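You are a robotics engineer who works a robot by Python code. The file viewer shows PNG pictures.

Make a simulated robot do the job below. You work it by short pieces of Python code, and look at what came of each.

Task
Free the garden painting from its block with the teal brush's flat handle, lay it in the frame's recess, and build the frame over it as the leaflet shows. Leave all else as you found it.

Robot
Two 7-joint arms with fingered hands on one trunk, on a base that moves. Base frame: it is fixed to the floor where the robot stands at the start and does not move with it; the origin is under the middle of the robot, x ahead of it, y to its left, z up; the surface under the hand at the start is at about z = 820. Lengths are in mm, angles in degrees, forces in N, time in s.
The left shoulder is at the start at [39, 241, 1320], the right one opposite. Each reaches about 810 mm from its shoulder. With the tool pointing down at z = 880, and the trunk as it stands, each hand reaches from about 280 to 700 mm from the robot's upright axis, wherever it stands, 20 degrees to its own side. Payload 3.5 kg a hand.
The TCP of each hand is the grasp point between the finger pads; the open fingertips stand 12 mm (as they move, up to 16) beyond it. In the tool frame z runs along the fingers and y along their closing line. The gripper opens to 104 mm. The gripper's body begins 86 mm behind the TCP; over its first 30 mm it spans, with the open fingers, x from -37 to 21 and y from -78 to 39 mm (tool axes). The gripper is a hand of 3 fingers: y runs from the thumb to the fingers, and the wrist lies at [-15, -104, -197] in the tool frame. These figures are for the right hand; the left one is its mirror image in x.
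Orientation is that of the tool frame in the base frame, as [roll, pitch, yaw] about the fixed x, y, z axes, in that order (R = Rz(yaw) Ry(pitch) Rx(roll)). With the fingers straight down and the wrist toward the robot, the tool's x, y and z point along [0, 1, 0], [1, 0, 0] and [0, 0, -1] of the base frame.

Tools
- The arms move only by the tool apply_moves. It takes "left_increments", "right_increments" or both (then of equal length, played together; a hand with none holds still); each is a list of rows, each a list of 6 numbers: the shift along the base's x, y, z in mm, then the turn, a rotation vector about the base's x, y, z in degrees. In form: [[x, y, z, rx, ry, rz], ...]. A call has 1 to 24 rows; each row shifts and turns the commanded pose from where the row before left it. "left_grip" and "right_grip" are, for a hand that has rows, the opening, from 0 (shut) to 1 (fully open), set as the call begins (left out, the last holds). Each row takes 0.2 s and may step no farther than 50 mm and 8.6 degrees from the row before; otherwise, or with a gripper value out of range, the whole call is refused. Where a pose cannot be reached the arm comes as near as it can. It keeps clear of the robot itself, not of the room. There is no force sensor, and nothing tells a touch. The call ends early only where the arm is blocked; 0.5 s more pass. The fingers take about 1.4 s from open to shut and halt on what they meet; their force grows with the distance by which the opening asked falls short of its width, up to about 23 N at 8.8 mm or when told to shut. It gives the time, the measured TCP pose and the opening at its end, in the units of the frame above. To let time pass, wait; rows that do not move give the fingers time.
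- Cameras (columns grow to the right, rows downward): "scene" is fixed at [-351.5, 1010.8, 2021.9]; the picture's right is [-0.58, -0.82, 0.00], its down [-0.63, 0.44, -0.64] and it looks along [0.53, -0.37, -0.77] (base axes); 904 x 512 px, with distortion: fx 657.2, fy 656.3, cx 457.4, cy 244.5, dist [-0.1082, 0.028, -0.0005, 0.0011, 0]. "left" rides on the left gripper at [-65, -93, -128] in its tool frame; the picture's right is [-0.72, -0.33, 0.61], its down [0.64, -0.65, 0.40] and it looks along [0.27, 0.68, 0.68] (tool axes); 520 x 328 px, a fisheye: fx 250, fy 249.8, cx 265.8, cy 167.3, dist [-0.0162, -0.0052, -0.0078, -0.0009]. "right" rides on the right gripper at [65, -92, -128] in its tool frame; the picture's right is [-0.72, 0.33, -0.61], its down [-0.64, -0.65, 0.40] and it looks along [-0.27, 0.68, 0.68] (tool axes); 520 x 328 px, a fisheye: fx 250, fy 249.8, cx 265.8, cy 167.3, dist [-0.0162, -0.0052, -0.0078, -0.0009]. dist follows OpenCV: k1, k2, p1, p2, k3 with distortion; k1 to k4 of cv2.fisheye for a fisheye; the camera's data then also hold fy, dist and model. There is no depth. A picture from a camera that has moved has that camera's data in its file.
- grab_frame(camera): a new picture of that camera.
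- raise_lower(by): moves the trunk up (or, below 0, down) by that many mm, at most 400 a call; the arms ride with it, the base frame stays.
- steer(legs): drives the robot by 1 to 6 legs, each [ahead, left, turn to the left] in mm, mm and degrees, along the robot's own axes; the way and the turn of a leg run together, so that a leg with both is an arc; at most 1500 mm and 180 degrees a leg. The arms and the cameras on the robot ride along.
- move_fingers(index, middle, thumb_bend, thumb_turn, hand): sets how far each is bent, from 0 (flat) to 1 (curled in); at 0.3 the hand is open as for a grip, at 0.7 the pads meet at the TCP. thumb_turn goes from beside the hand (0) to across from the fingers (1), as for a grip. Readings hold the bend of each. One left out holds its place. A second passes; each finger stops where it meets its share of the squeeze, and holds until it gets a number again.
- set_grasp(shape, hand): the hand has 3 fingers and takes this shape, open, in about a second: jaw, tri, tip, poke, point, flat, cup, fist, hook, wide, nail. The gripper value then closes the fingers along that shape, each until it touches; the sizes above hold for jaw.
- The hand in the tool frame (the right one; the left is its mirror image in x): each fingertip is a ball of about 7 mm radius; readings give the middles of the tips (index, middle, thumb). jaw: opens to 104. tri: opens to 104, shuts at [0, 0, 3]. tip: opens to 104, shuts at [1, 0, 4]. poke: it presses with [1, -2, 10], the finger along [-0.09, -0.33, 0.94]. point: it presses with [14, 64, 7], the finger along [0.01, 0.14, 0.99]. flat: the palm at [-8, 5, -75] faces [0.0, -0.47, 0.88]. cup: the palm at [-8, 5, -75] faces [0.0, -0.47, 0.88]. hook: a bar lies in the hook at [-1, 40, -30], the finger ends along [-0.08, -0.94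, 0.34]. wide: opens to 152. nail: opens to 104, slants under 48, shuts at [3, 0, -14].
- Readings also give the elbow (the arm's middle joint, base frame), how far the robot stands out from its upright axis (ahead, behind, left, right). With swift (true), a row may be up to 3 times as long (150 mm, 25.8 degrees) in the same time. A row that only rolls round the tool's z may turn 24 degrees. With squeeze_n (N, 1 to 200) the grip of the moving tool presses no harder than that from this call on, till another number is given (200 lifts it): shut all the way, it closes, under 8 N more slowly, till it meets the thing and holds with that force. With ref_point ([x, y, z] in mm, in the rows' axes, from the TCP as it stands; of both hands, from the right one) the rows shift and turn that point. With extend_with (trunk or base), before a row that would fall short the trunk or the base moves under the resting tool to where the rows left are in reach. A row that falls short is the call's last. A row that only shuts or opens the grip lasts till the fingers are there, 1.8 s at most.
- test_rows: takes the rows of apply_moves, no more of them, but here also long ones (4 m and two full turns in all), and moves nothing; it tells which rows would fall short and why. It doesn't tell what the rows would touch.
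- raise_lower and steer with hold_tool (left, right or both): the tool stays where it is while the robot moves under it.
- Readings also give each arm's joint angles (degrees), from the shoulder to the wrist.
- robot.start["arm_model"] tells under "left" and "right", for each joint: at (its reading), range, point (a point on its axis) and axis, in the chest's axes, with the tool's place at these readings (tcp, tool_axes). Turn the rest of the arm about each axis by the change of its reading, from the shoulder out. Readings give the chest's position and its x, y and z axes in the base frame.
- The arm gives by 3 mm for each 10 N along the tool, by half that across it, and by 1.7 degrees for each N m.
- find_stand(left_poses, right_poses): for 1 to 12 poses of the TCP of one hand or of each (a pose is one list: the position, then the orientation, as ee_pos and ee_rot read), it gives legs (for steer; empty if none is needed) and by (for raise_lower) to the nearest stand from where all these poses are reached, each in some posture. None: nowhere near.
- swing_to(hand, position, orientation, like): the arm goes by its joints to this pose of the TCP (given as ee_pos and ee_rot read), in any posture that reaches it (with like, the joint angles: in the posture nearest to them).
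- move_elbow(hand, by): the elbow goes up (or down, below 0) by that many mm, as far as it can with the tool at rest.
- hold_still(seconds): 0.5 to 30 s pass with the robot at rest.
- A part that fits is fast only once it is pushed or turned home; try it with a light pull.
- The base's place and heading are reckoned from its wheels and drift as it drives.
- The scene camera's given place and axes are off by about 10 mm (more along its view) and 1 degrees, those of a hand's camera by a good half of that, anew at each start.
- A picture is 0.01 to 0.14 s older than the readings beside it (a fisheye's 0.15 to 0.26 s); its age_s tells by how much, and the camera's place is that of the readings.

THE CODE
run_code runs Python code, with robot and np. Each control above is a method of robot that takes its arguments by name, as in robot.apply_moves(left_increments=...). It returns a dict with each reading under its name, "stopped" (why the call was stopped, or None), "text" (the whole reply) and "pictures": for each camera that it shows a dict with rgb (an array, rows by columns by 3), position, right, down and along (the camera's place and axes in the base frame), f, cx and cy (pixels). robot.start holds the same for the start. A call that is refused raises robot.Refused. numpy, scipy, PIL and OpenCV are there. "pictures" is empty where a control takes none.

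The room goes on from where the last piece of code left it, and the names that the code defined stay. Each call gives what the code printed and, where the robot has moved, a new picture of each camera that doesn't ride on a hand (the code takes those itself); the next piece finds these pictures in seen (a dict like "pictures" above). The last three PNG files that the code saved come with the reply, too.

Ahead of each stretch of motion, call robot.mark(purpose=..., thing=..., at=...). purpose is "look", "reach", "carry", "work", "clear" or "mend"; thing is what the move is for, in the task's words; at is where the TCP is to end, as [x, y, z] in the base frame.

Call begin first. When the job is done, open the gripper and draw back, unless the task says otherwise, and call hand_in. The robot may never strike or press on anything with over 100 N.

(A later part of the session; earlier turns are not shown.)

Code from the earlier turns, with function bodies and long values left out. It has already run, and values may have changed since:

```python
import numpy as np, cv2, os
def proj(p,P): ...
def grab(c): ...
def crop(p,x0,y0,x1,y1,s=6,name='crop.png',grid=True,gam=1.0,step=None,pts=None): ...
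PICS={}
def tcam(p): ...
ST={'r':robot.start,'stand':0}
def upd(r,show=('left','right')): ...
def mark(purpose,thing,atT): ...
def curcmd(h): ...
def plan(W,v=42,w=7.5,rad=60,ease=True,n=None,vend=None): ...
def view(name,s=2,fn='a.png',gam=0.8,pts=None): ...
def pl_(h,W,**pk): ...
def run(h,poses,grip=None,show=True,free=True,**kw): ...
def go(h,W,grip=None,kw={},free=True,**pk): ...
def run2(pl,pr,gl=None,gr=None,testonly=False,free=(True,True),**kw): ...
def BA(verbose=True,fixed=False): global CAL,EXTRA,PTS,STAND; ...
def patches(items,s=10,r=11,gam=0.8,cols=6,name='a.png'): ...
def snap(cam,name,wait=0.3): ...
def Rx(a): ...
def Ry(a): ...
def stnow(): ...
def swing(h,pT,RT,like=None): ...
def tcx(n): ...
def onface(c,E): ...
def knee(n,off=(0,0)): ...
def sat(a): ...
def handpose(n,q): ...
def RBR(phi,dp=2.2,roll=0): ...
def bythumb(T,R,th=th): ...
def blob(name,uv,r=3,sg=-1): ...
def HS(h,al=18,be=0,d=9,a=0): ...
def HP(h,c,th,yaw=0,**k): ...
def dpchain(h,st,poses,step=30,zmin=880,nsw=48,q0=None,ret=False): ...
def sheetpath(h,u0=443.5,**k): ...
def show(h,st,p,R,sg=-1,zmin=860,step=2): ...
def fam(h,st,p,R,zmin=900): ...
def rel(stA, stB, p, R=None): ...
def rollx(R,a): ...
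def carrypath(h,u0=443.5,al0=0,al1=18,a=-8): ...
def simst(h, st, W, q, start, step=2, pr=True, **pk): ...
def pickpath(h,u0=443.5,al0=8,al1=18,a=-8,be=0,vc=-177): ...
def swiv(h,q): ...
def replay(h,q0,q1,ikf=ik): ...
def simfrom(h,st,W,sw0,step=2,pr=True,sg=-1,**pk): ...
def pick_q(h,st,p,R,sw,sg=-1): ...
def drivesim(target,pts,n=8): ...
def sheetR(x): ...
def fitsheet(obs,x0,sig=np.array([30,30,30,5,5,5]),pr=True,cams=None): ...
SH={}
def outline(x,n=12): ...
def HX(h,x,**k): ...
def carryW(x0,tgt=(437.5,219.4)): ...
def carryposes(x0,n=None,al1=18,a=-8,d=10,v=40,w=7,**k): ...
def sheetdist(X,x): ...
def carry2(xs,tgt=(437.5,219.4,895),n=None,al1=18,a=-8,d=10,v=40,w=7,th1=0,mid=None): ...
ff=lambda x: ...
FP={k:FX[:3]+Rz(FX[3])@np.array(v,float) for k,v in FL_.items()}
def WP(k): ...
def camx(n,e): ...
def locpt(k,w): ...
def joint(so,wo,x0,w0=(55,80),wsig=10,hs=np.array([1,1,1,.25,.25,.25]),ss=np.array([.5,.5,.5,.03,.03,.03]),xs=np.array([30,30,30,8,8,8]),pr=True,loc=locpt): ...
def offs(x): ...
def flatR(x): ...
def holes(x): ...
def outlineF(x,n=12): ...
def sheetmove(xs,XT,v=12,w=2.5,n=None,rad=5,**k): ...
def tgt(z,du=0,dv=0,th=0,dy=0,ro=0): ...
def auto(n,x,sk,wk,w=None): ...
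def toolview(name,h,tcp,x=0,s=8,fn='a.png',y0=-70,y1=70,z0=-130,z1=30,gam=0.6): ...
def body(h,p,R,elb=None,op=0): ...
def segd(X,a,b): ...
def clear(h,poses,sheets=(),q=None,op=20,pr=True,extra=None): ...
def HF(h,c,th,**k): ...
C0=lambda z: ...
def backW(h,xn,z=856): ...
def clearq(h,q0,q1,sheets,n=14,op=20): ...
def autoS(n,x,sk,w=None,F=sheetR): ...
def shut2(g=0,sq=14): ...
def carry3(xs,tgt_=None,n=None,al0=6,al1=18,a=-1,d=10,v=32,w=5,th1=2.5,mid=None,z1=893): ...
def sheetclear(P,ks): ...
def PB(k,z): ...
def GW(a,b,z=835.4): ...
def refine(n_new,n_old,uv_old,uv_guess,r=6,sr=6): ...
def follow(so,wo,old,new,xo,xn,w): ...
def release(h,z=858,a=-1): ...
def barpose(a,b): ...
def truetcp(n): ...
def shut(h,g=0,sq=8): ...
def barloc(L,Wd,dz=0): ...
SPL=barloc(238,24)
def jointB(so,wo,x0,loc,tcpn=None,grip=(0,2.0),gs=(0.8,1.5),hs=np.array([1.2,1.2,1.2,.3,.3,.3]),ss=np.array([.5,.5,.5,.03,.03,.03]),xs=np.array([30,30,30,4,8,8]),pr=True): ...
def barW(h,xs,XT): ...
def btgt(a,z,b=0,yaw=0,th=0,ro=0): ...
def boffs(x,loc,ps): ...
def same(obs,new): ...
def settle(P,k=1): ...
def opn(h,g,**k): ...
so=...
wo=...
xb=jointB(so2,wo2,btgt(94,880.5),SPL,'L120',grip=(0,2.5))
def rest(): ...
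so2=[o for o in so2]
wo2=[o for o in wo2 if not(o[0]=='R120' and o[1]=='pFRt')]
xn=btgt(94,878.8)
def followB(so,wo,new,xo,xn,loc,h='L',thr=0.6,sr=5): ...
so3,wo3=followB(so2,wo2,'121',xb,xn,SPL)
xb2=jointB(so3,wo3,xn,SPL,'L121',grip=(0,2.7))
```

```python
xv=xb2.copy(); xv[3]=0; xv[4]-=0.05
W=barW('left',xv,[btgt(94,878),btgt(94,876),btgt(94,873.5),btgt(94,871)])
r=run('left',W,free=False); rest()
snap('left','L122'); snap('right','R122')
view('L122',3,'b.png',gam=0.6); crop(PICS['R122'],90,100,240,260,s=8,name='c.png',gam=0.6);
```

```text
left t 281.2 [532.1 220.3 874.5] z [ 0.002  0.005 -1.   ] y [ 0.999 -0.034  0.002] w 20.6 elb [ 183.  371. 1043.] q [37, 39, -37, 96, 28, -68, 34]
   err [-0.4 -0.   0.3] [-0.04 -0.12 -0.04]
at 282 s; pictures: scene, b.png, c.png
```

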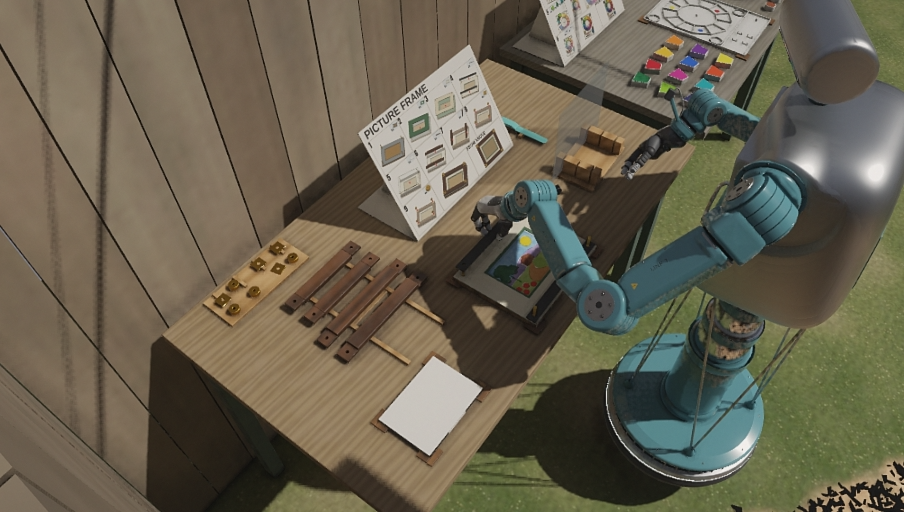

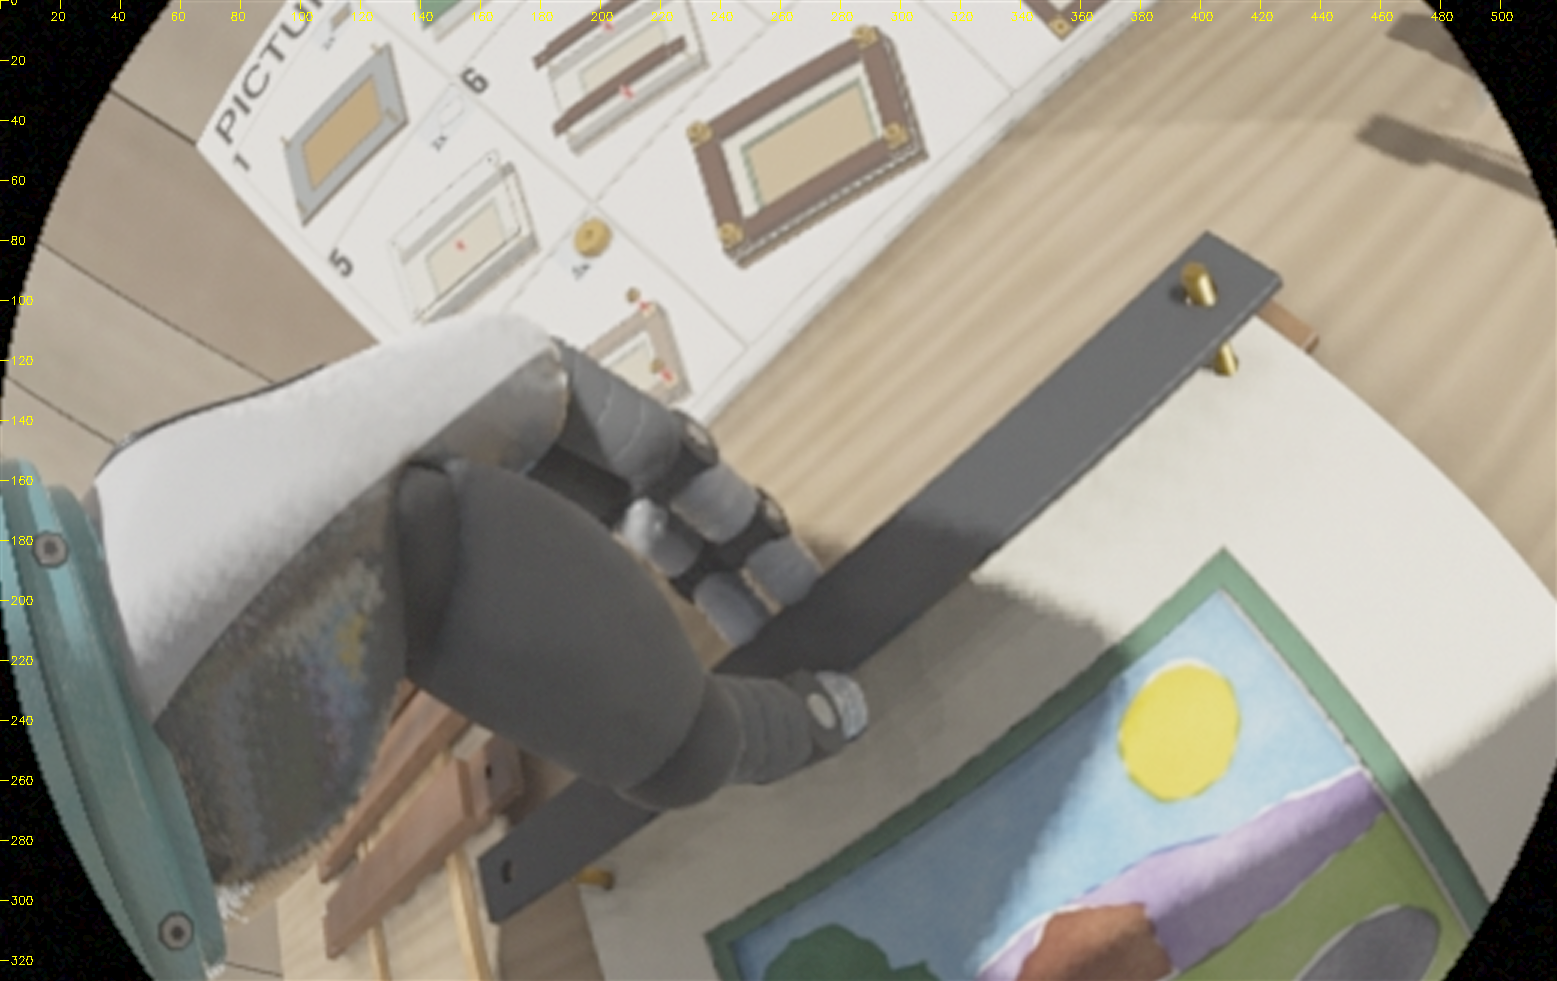

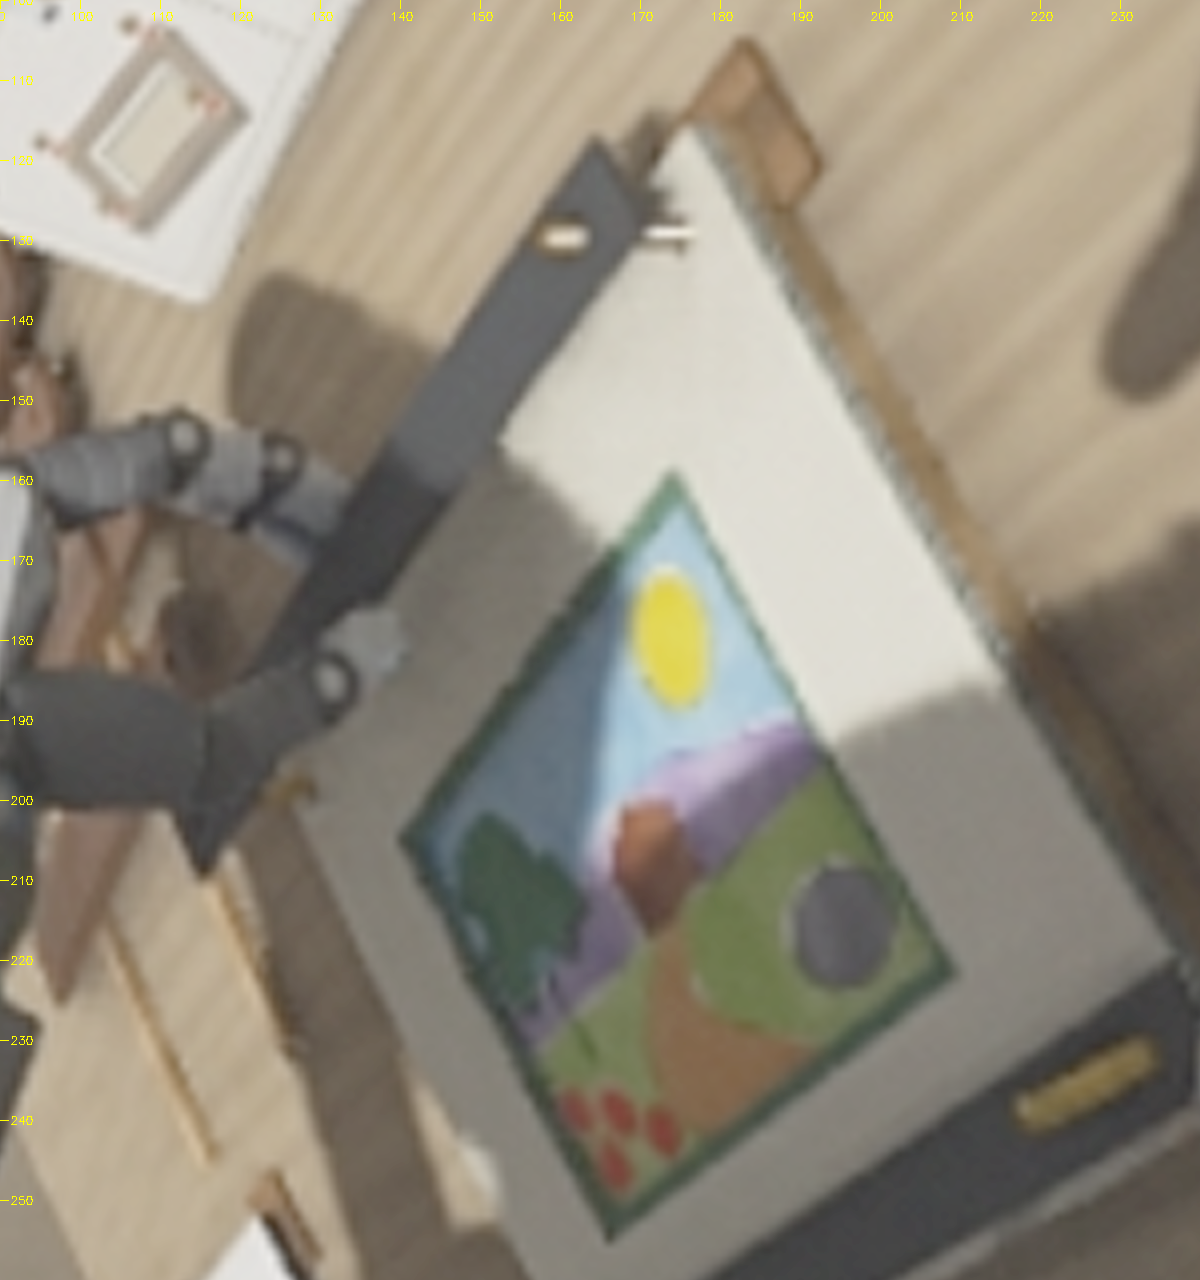

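```python
snap('scene','S122')
so=[('L122','hR',(400,97.7),.7),('L122','hL',(169.3,290.6)),('L122','LN',(164,307.3),.6),('L122','LF',(159,286.3),.6),('L122','RF',(402.3,76.5),.6),('L122','RN',(427,93),.6),('R122','RF',(164.5,116.5),.6),('R122','LN',(115.5,210),.6)]
wo=[('L122',PB('pFRb',837.4),(408.8,122),.6),('L122','pFRt',(398.3,90.7),.6),('L122',PB('pFLb',837.4),(202,293),.6),('L122','cwTR',(408,181.8)),('L122','cwTL',(234.7,311.3))]+[('R122',*o[1:]) for o in wo3 if o[0][0]=='R']+[('S122',*o[1:]) for o in wo3 if o[0][0]=='S']
patches([(o[0],o[1] if isinstance(o[1],str) else 'w',o[2]) for o in so+wo[:5]+[('S122','hL',(462.7,265))]],s=14,r=10,name='a.png',cols=7,gam=0.45)
xb3=jointB(so,wo,btgt(94,871,ro=2),SPL,'L122',grip=(0,2.7)); boffs(xb3,SPL,('pFLt','pFRt'))
crop(PICS['L122'],150,270,215,315,s=22,name='b.png',gam=0.45,step=5,pts=proj(tcx('L122'),np.array([FP['pFLt'],PB('pFLb',837.4),PB('pFLb',850)])));
```

```text
x [531.44 218.88 869.83   1.26   0.56   3.06] sd [0.37 0.57 0.5  1.54 0.24 0.31]
{'L122': [0.41, 0.85, 0.21, 0.02, -0.25, 0.12], 'R122': [-0.33, 0.71, -0.45, -0.0, 0.06, -0.06], 'S122': [-0.07, -0.01, -0.01, -0.0, 0.01, -0.0]}
[('L122', [531.0, 100.0, 837.0], [-0.4, -1.4]), ('R122', 'pNRt', [-0.3, 1.2])]
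in tool [-1.   0.3  3.6] true tcp [531.1 219.9 873.4] cmd [532.5 220.3 874.2]
hL [-1.6 -0.4  3.5]  hR [ 1.5 -0.1 -9.2]
at 282 s; pictures: a.png, b.png
```

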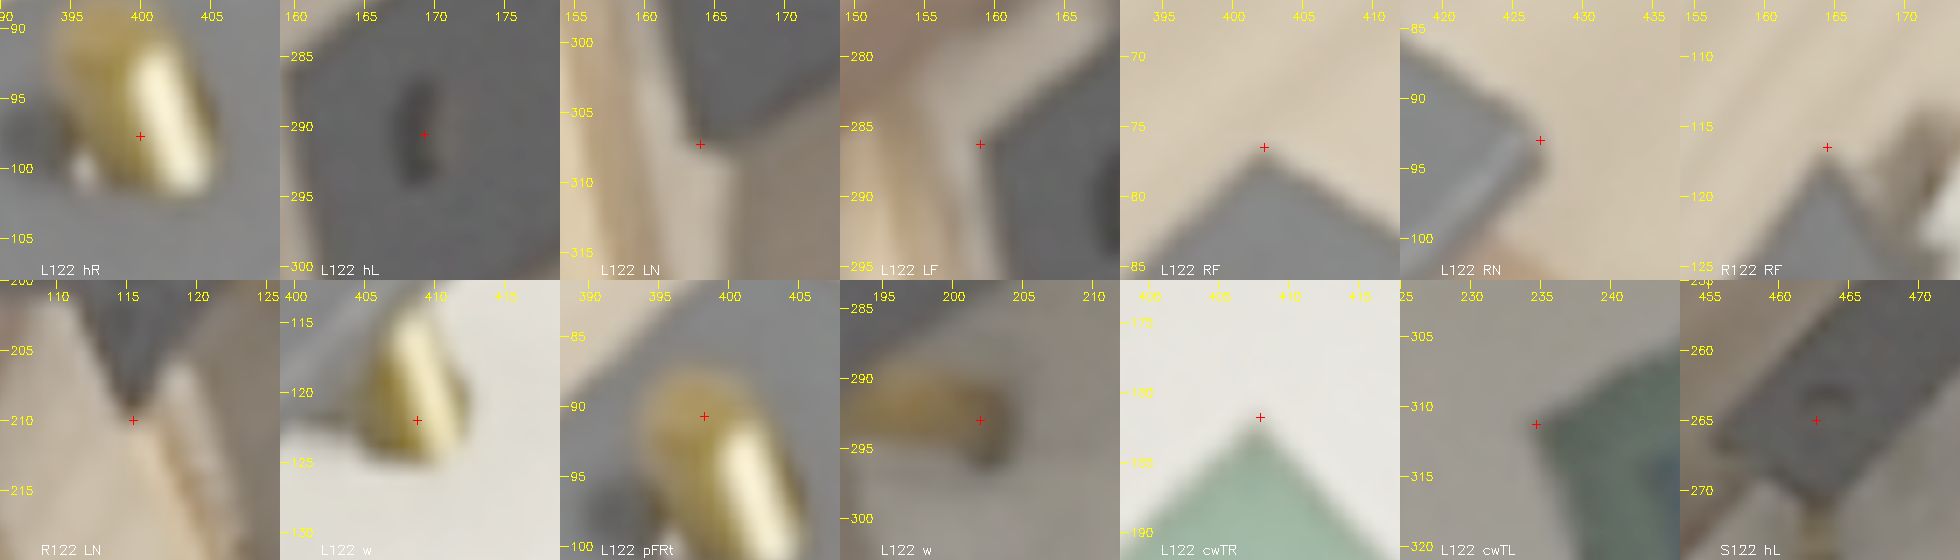

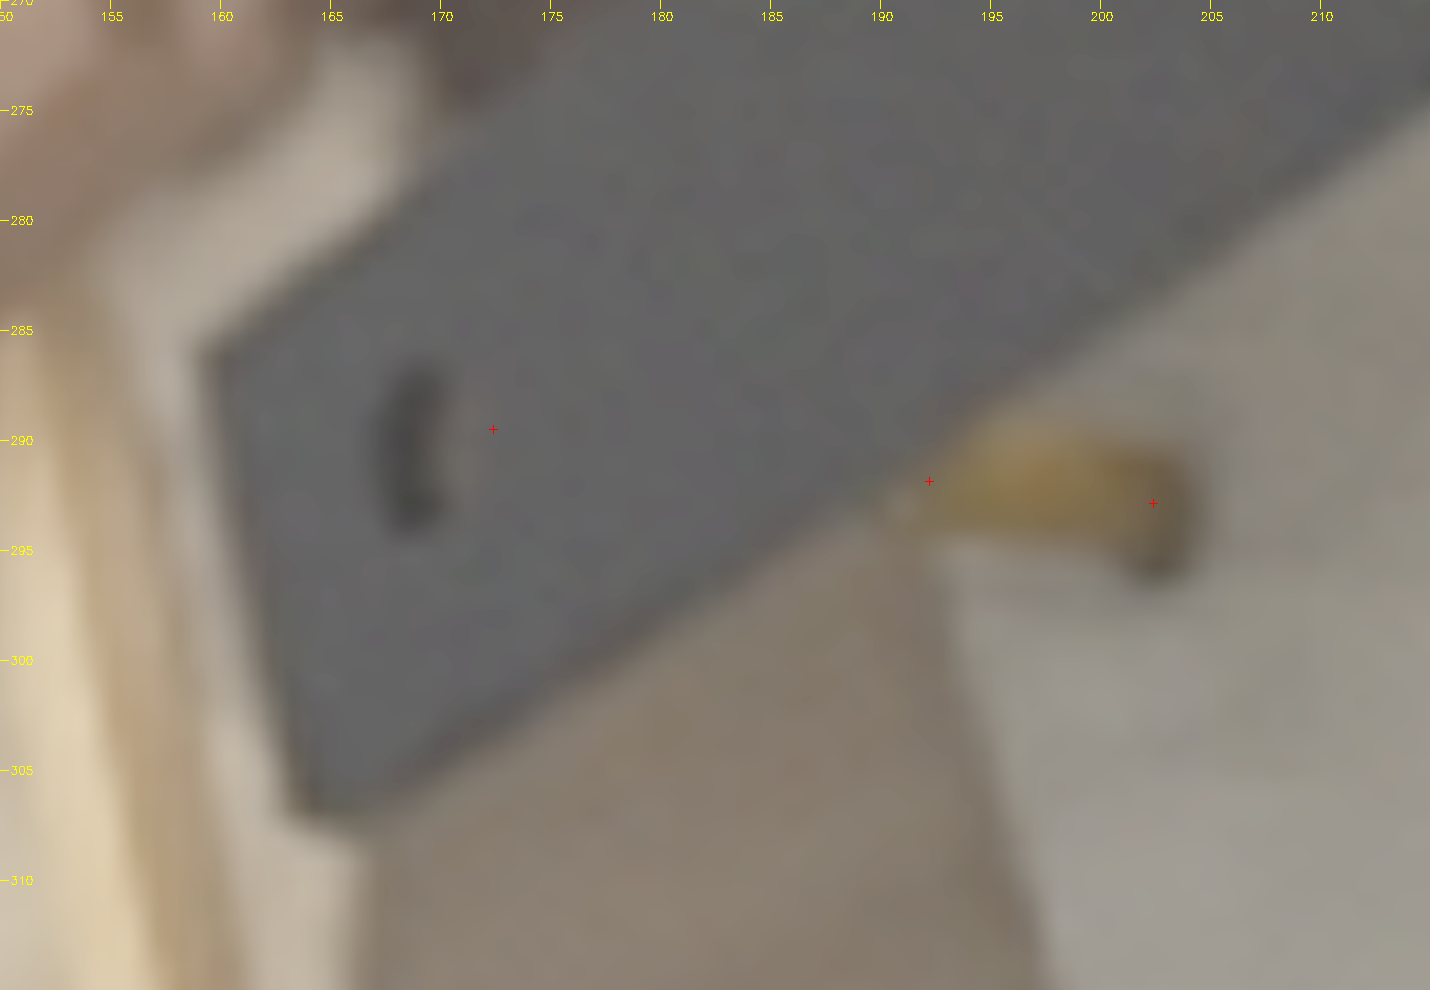

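```python
xv=xb3.copy(); xv[3]=0; xv[5]=0; z0=xv[2]
W=barW('left',xv,[xv+[0.05,0.05,2.5,0,-0.1,0],btgt(94.1,z0+2.5,yaw=-0.05),btgt(94.2,z0+2,yaw=-0.1),btgt(94.2,z0-0.5,yaw=-0.1),btgt(94.1,z0-3,yaw=-0.05)])
r=run('left',W,free=False); rest()
snap('left','L123'); view('L123',3,'b.png',gam=0.6);
```

```text
left t 283.2 [532.7 220.8 870.2] z [ 0.001  0.003 -1.   ] y [ 0.999 -0.043  0.001] w 20.1 elb [ 183.  371. 1043.] q [37, 39, -38, 96, 29, -67, 33]
   err [-0.1  0.3 -0.9] [-0.18 -0.1   0.21]
at 284 s; pictures: scene, b.png
```

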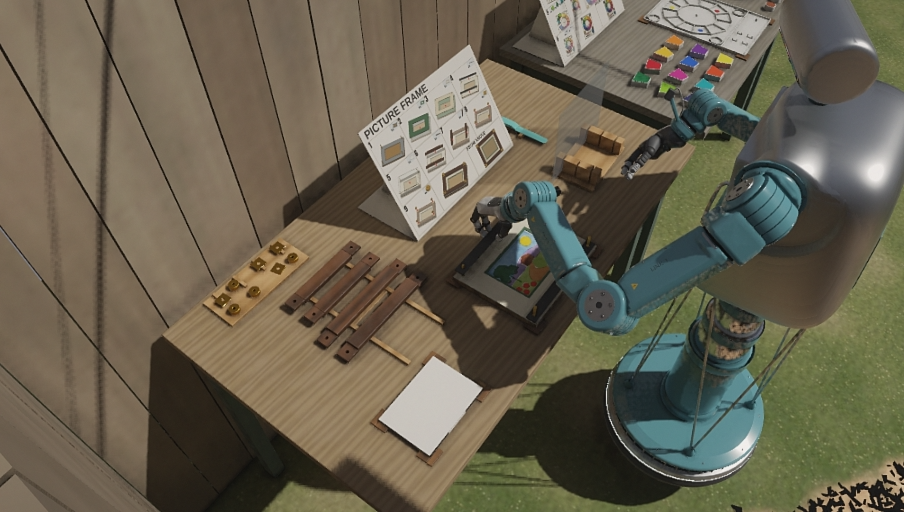

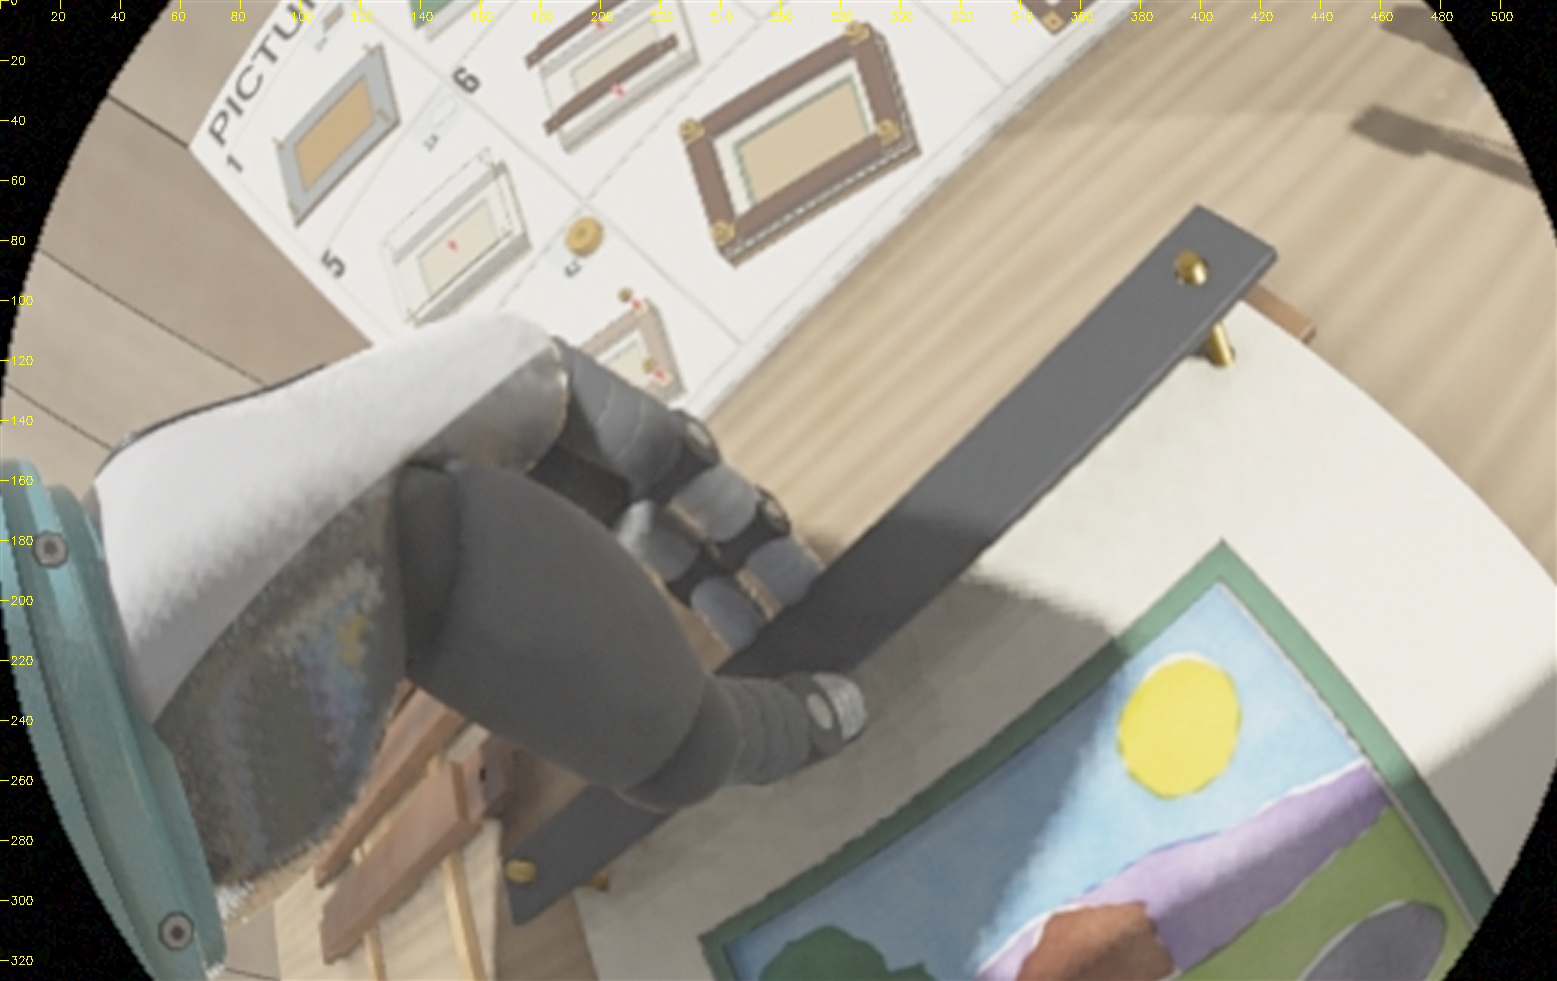

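```python
p,R=curcmd('left')
r=go('left',[(np.array([p[0],p[1],851.2]),R)],v=7,free=False)
mark('clear','second black spacer',[531,220,900])
r=opn('left',0.30)
snap('left','L124'); snap('right','R124'); snap('scene','S124')
crop(PICS['R124'],130,0,420,130,s=6,name='c.png',gam=0.8,pts=proj(tcam('R124'),outline(SH['q'])));
crop(PICS['S124'],540,50,660,200,s=9,name='a.png',gam=0.8,pts=proj(tcam('S124'),outline(SH['q'])[::12][:4]));
xq=SH['q']+np.array([5,0.8,-1.2,-1.5,0,0])
p,R=curcmd('left')
GL=dict(al=6,a=-1); GR=dict(al=8,a=-1)
WL=[(p+[0,0,45],R),HX('left',xq+[-3,60,25,0,0,0],d=-25,**GL),HX('left',xq,d=-25,**GL)]
WL[1]=(WL[1][0],Rx(18)@WL[1][1])
PL=pl_('left',WL,rad=30); S=clear('left',PL,'q')
q1=pick_q('right',stnow(),*HX('right',xq+[-100,0,25,0,0,0],d=-32,**GR),35); print(q1.round(0))
clearq('right',np.array(r['right_joint angles']),q1,'q',n=10)
clear('right',plan([HX('right',xq+[-100,0,25,0,0,0],d=-32,**GR),HX('right',xq,d=-25,**GR),HX('right',xq,d=10,**GR)]),'q',q=q1);
```

```text
left t 284.7 [532.6 220.8 850. ] z [ 0.001  0.003 -1.   ] y [ 0.999 -0.043  0.001] w 20.1 elb [ 184.  370. 1037.] q [36, 38, -38, 94, 27, -64, 33]
   err [-0.2  0.2 -1.2] [-0.19 -0.06  0.21]
left t 285.9 [532.5 220.8 850.1] z [ 0.001  0.003 -1.   ] y [ 0.999 -0.042  0.001] w 30.3 elb [ 184.  370. 1037.] q [36, 38, -38, 94, 27, -64, 33]
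  tips [[-5.5, 21.8, 3.9], [11.0, 22.7, 4.0], [0.6, -23.0, 2.4]]
[533. 221. 871.] q [ 37  39 -37  96  29 -67  33] e 0.0 {'q': (196, 12), 'post': (98, 1), 'tab': (37, 2)}
[532. 210. 899.] q [ 38  39 -36  99  31 -71  34] e 0.0 {'q': (191, 12), 'post': (96, 0), 'tab': (65, 2)}
[531. 198. 905.] q [ 36  39 -33 100  36 -68  36] e 0.0 {'q': (195, 12), 'post': (86, 0), 'tab': (70, 2)}
[530. 181. 911.] q [ 34  39 -31 100  39 -64  37] e 0.0 {'q': (195, 12), 'post': (73, 0), 'tab': (76, 1)}
[529. 164. 917.] q [ 32  38 -28 101  42 -61  39] e 0.0 {'q': (191, 0), 'post': (63, 0), 'tab': (81, 1)}
[528. 147. 924.] q [ 30  37 -26 101  45 -57  40] e 0.0 {'q': (175, 0), 'post': (56, 0), 'tab': (87, 1)}
[527. 130. 930.] q [ 28  35 -24 101  48 -53  41] e 0.0 {'q': (158, 2), 'post': (52, 1), 'tab': (92, 1)}
[526. 113. 936.] q [ 26  34 -23 101  51 -49  42] e 0.0 {'q': (140, 2), 'post': (48, 1), 'tab': (98, 1)}
[525.  96. 943.] q [ 23  32 -21 101  55 -45  42] e 0.0 {'q': (123, 2), 'post': (50, 1), 'tab': (104, 1)}
[524.  79. 949.] q [ 22  29 -20 100  58 -40  41] e 0.0 {'q': (105, 2), 'post': (58, 1), 'tab': (110, 1)}
[523.  63. 955.] q [ 20  27 -20  99  62 -36  40] e 0.0 {'q': (89, 2), 'post': (68, 1), 'tab': (113, 18)}
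[523.  51. 956.] q [ 18  25 -20  97  70 -30  35] e 0.1 {'q': (77, 2), 'post': (69, 4), 'tab': (106, 18)}
[523.  21. 951.] q [ 18  20 -22  92  80 -25  26] e 0.0 {'q': (48, 2), 'post': (59, 6), 'tab': (97, 18)}
[524.  -3. 942.] q [ 18  14 -21  85  96 -24   9] e 0.0 {'q': (26, 2), 'post': (46, 8), 'tab': (73, 11)}
[525. -15. 937.] q [ 17   9 -19  81 102 -27   0] e 0.0 {'q': (16, 2), 'post': (38, 8), 'tab': (57, 11)}
[  6.  30.  12.  80. 120. -64.  -2.]
0.0 [338. -55. 966.] [ 0.13  0.97 -0.23] {'q': (155, 3), 'post': (161, 1), 'tab': (95, 18)} elb [  73. -397.  966.]
0.11 [344. -70. 945.] [ 0.    0.97 -0.25] {'q': (144, 5), 'post': (167, 1), 'tab': (85, 4)} elb [  72. -401.  968.]
0.22 [351. -88. 931.] [-0.1   0.96 -0.24] {'q': (130, 5), 'post': (181, 0), 'tab': (71, 4)} elb [  71. -406.  970.]
0.33 [ 360. -110.  924.] [-0.17  0.96 -0.21] {'q': (117, 5), 'post': (201, 0), 'tab': (63, 4)} elb [  70. -411.  972.]
0.44 [ 371. -136.  923.] [-0.22  0.96 -0.17] {'q': (103, 5), 'post': (226, 0), 'tab': (62, 4)} elb [  69. -415.  974.]
0.56 [ 385. -166.  926.] [-0.23  0.97 -0.12] {'q': (90, 5), 'post': (258, 0), 'tab': (66, 4)} elb [  67. -420.  976.]
0.67 [ 400. -201.  933.] [-0.21  0.98 -0.08] {'q': (77, 5), 'post': (295, 1), 'tab': (74, 4)} elb [  66. -425.  978.]
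0.78 [ 415. -242.  942.] [-0.15  0.99 -0.05] {'q': (67, 5), 'post': (340, 1), 'tab': (86, 6)} elb [  64. -429.  981.]
0.89 [ 430. -288.  952.] [-0.05  1.   -0.02] {'q': (59, 3), 'post': (387, 1), 'tab': (95, 11)} elb [  62. -434.  983.]
1.0 [ 443. -341.  961.] [ 0.08  1.   -0.  ] {'q': (70, 0), 'post': (439, 2), 'tab': (81, 11)} elb [  60. -438.  985.]
[ 459. -340.  958.] q [ 10  30  11  76 119 -65  -3] e 0.0 {'q': (55, 0), 'post': (436, 1), 'tab': (78, 11)}
[ 491. -338.  950.] q [ 17  29   7  66 118 -66  -6] e 0.1 {'q': (27, 0), 'post': (430, 1), 'tab': (70, 11)}
[ 522. -336.  942.] q [ 26  27   5  55 117 -68 -10] e 0.1 {'q': (16, 1), 'post': (424, 2), 'tab': (62, 11)}
[ 541. -316.  937.] q [ 30  25   3  50 116 -67 -12] e 0.0 {'q': (6, 2), 'post': (403, 2), 'tab': (57, 11)}
[ 540. -299.  937.] q [ 28  24   2  54 115 -64 -10] e 0.0 {'q': (6, 2), 'post': (387, 2), 'tab': (57, 11)}
at 286 s; pictures: scene, c.png, a.png
```

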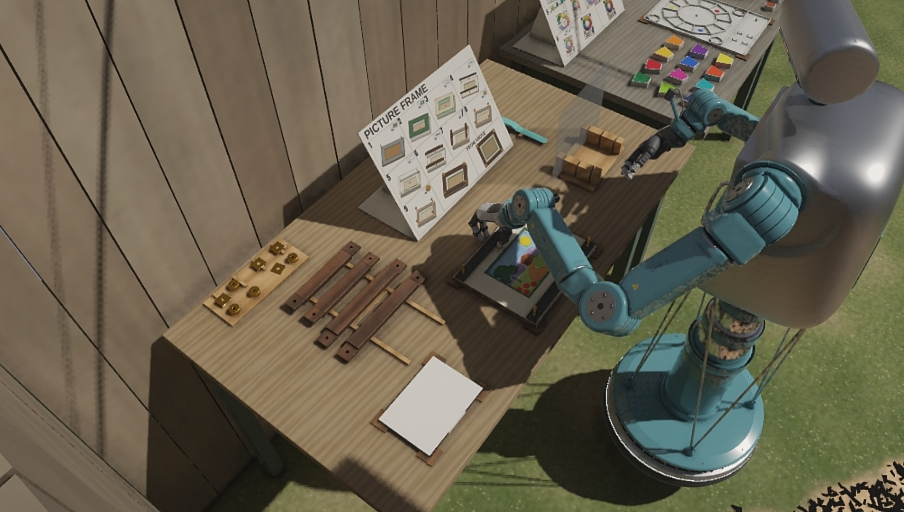

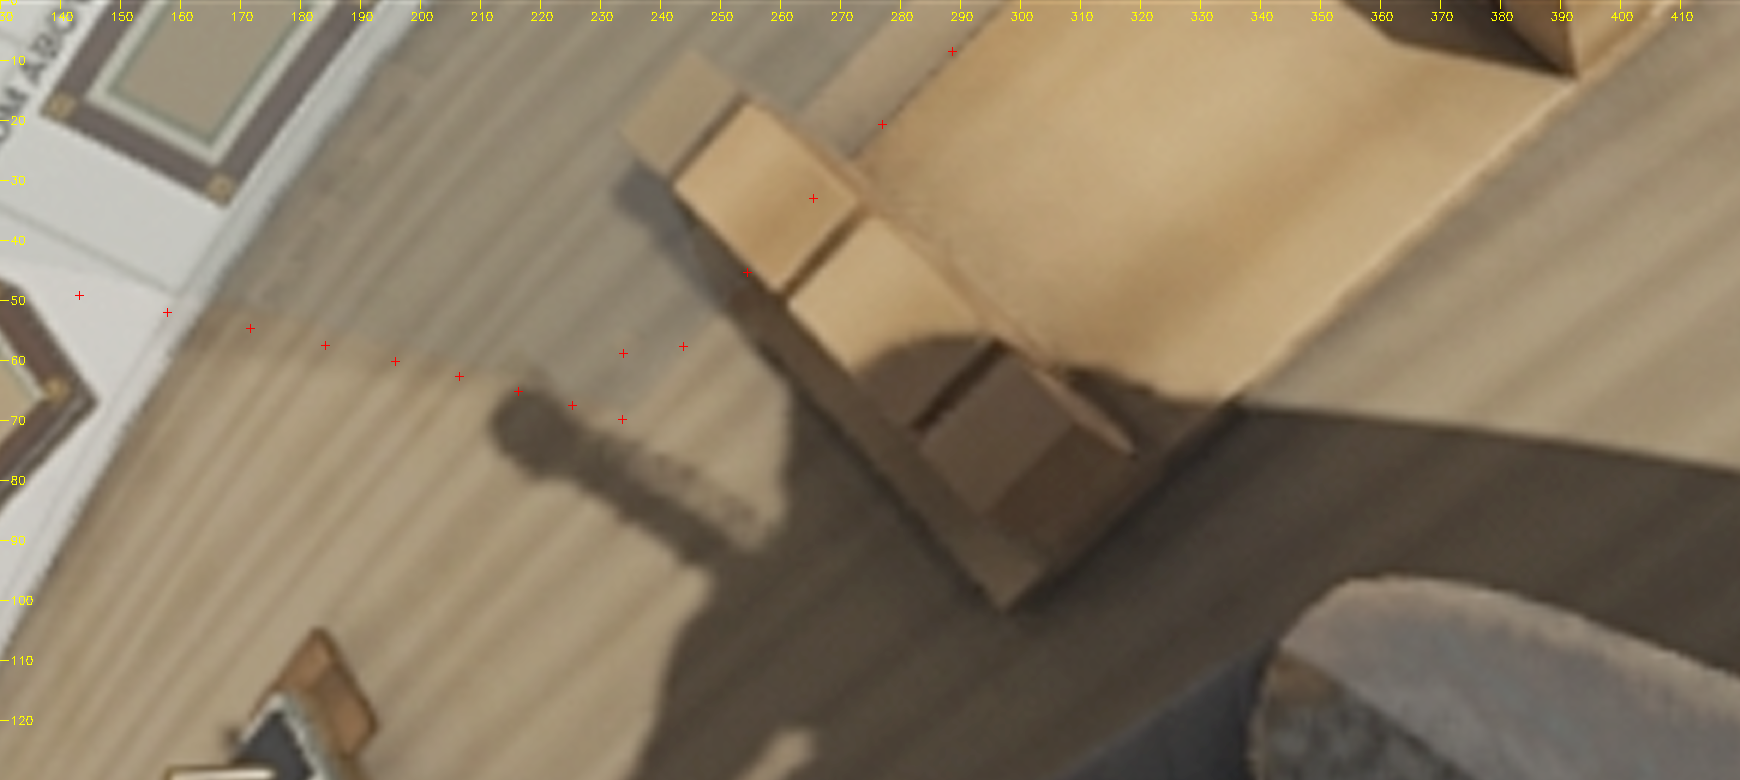

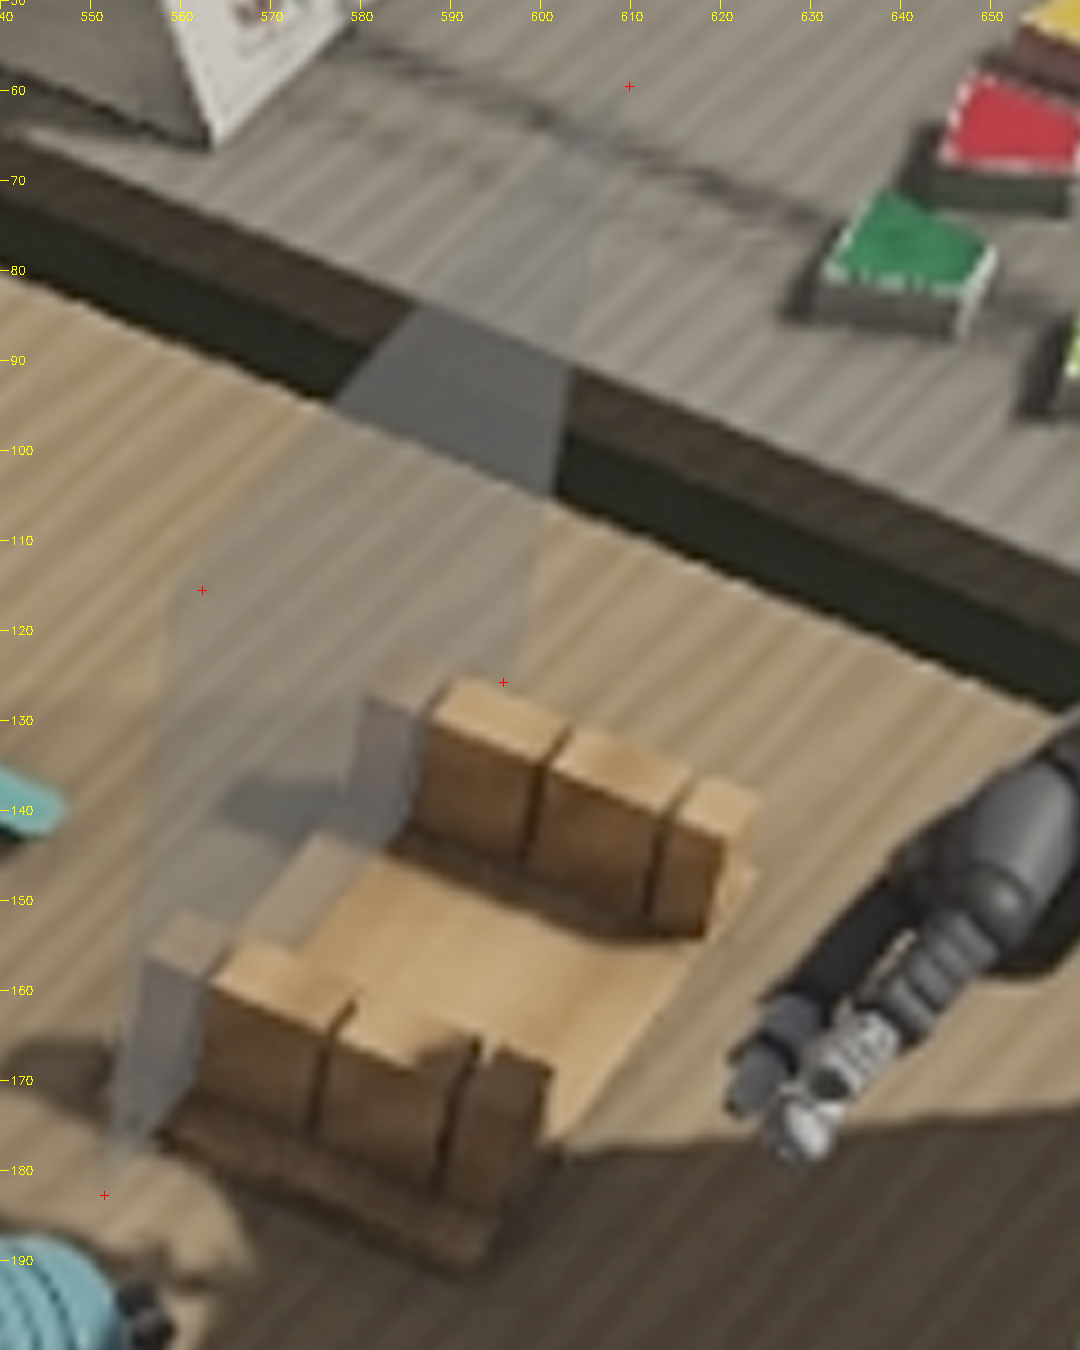

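```python
mark('reach','pane',HX('left',xq,d=10,**GL)[0])
r=swing('right',*HX('right',xq+[-100,0,25,0,0,0],d=-32,**GR),like=q1)
WL[2]=HX('left',xq,d=-27,**GL)
PL=pl_('left',WL,rad=30); PR=pl_('right',[HX('right',xq+[-30,0,5,0,0,0],d=-32,**GR),HX('right',xq,d=-27,**GR)],n=len(PL))
r=run2(PL,PR,gl=0.26,gr=0.26); rest()
snap('scene','S125'); snap('left','L125'); snap('right','R125')
xn=xq-[1.5,0,0,0,0,0]
view('L125',3,'b.png',pts=outline(xn)[[0,12,24,36,48,49,50,51]]); view('R125',3,'c.png',pts=outline(xn)[[0,12,24,36,48,49,50,51]]);
```

```text
right t 289.5 [ 442.1 -340.7  961.8] z [0.084 0.996 0.002] y [ 0.996 -0.084 -0.016] w 18.1 elb [  57. -445.  987.] q [5, 32, 10, 80, 123, -63, -3]
left t 292.9 [524.8 -12.7 935.6] z [ 0.159 -0.987  0.003] y [ 0.987  0.159 -0.017] w 27.4 elb [121. 237. 954.] q [17, 9, -17, 81, 102, -28, 0]
right t 292.9 [ 542.9 -335.8  936.4] z [ 0.083  0.997 -0.004] y [ 0.996 -0.083 -0.011] w 26.2 elb [ 180. -417. 1015.] q [33, 27, 2, 44, 118, -70, -14]
   err [array([ 1.1, -0.9, -0.4]), array([ 1.3,  0.2, -0.1])]
at 293 s; pictures: scene, b.png, c.png
```

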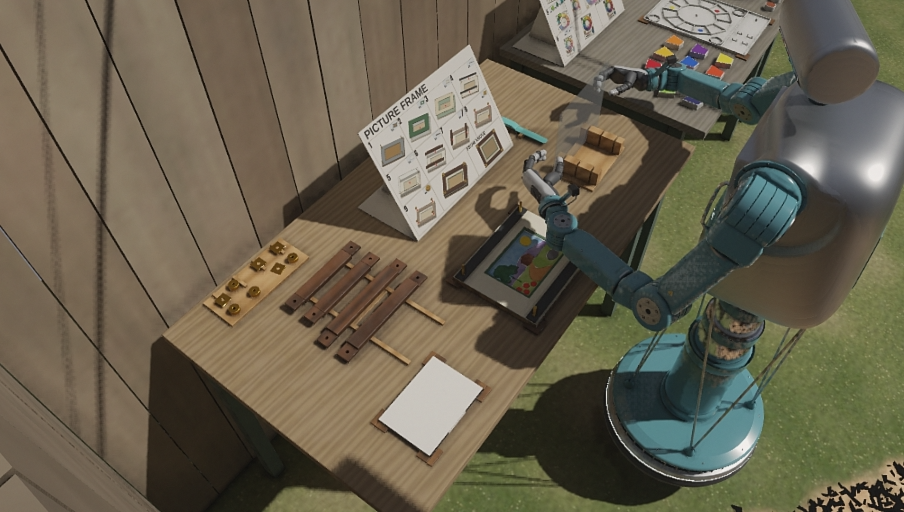

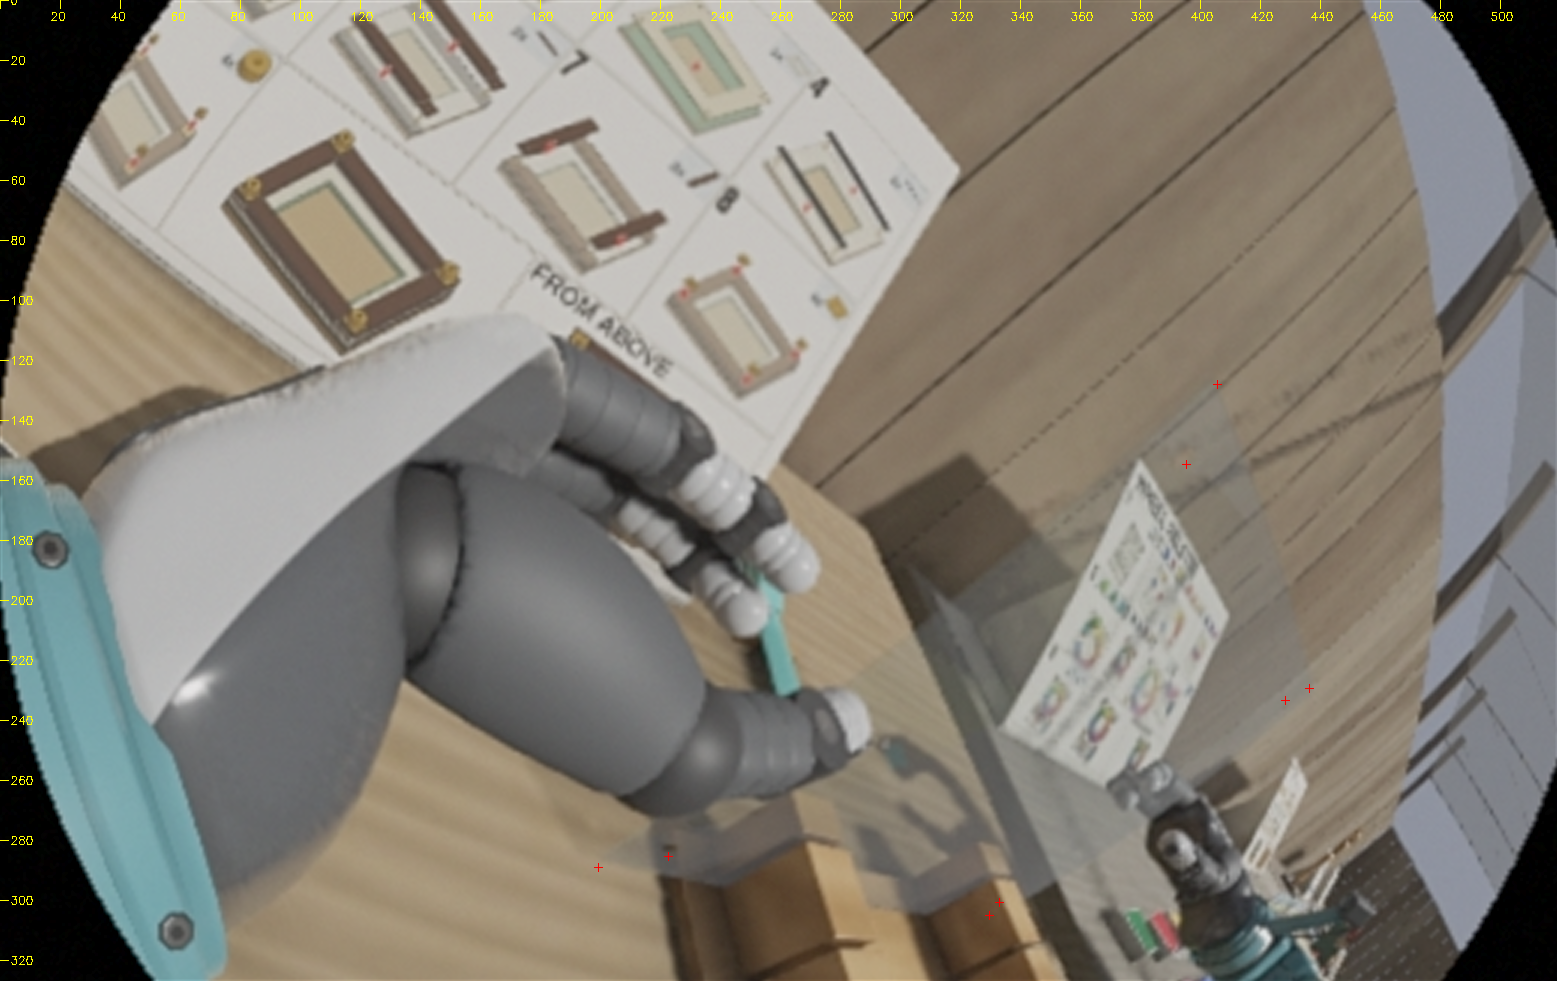

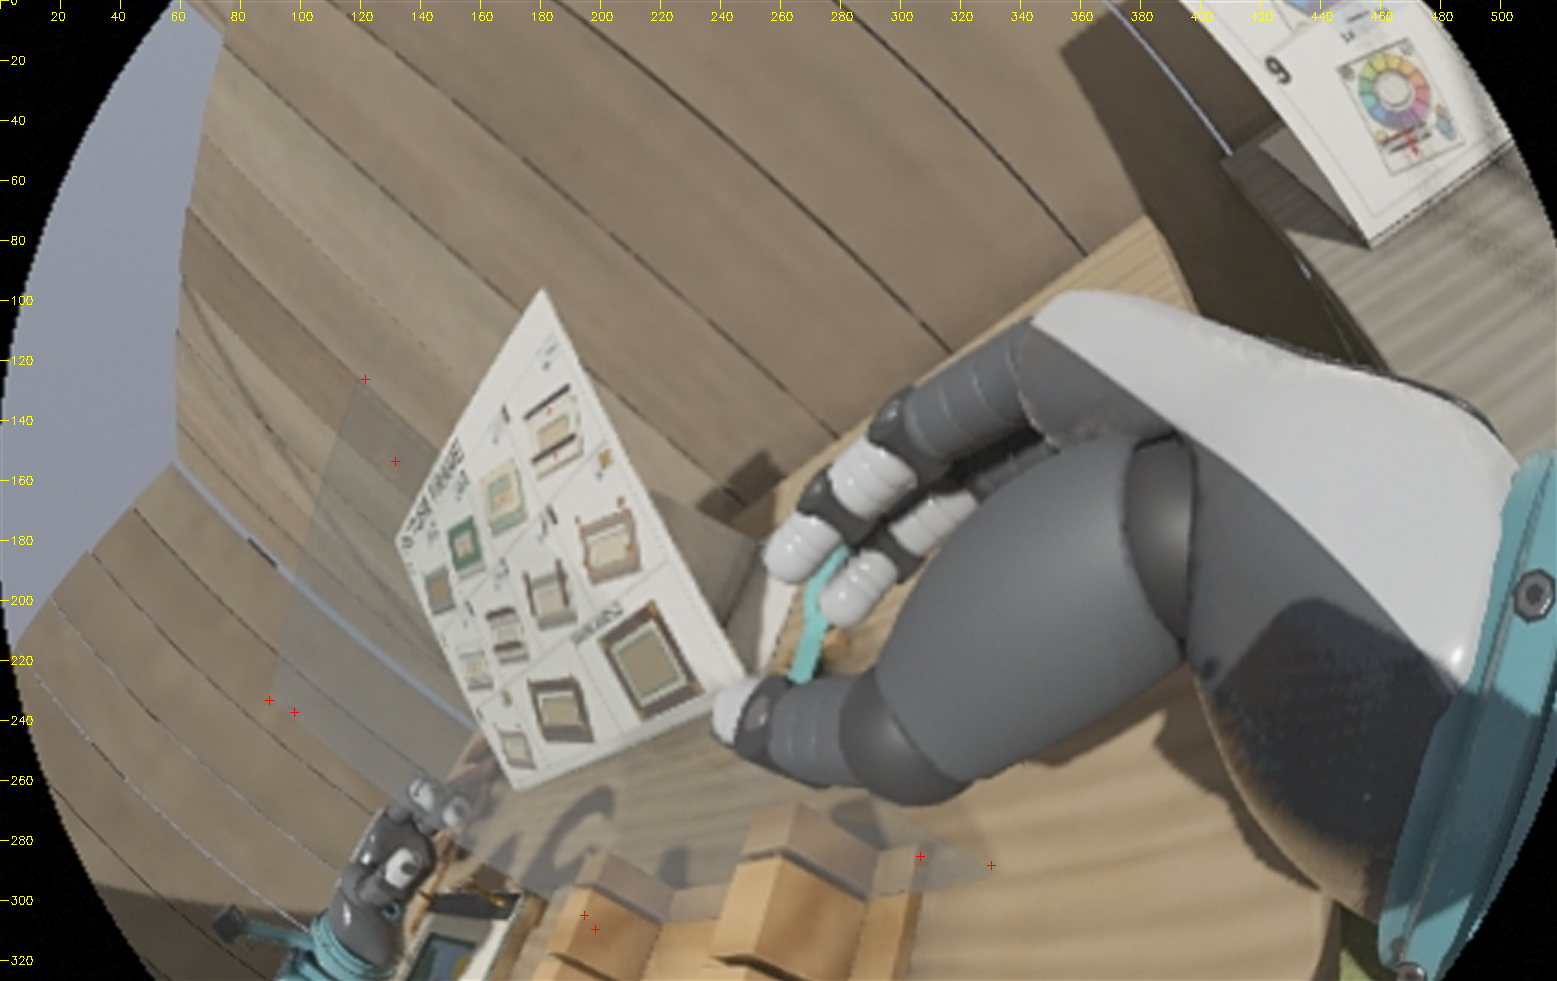

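```python
def avgpic(n,k=5):
    cam=PICS[n]['cam']; I=[PICS[n]['rgb'].astype('f4')]+[grab(cam)['rgb'].astype('f4') for _ in range(k-1)]
    print(n,'frame diff',np.abs(I[1]-I[0]).mean().round(2)); PICS[n]['avg']=np.mean(I,0)
def chroma(n,sg=0.6):
    I=PICS[n].get('avg'); I=PICS[n]['rgb'].astype('f4') if I is None else I
    I=cv2.GaussianBlur(I,(0,0),sg); return (I[...,2]+0.5*I[...,1]-1.5*I[...,0])/(I.sum(2)+30)
def cview(n,fn,lo=-0.15,hi=0.03,box=None,s=3,pts=None):
    C=np.clip((chroma(n)-lo)/(hi-lo),0,1); im=np.dstack([(C*255).astype('u1')]*3); b=box or (0,0,im.shape[1]-1,im.shape[0]-1)
    return crop(im,*b,s=s,name=fn,pts=pts)
for n in('L125','R125'): avgpic(n)
cview('L125','a.png',box=(180,110,460,327),s=6); cview('R125','b.png',box=(70,110,350,327),s=6);
```

```text
L125 frame diff 10.97
R125 frame diff 2.07
at 293 s; pictures: a.png, b.png
```

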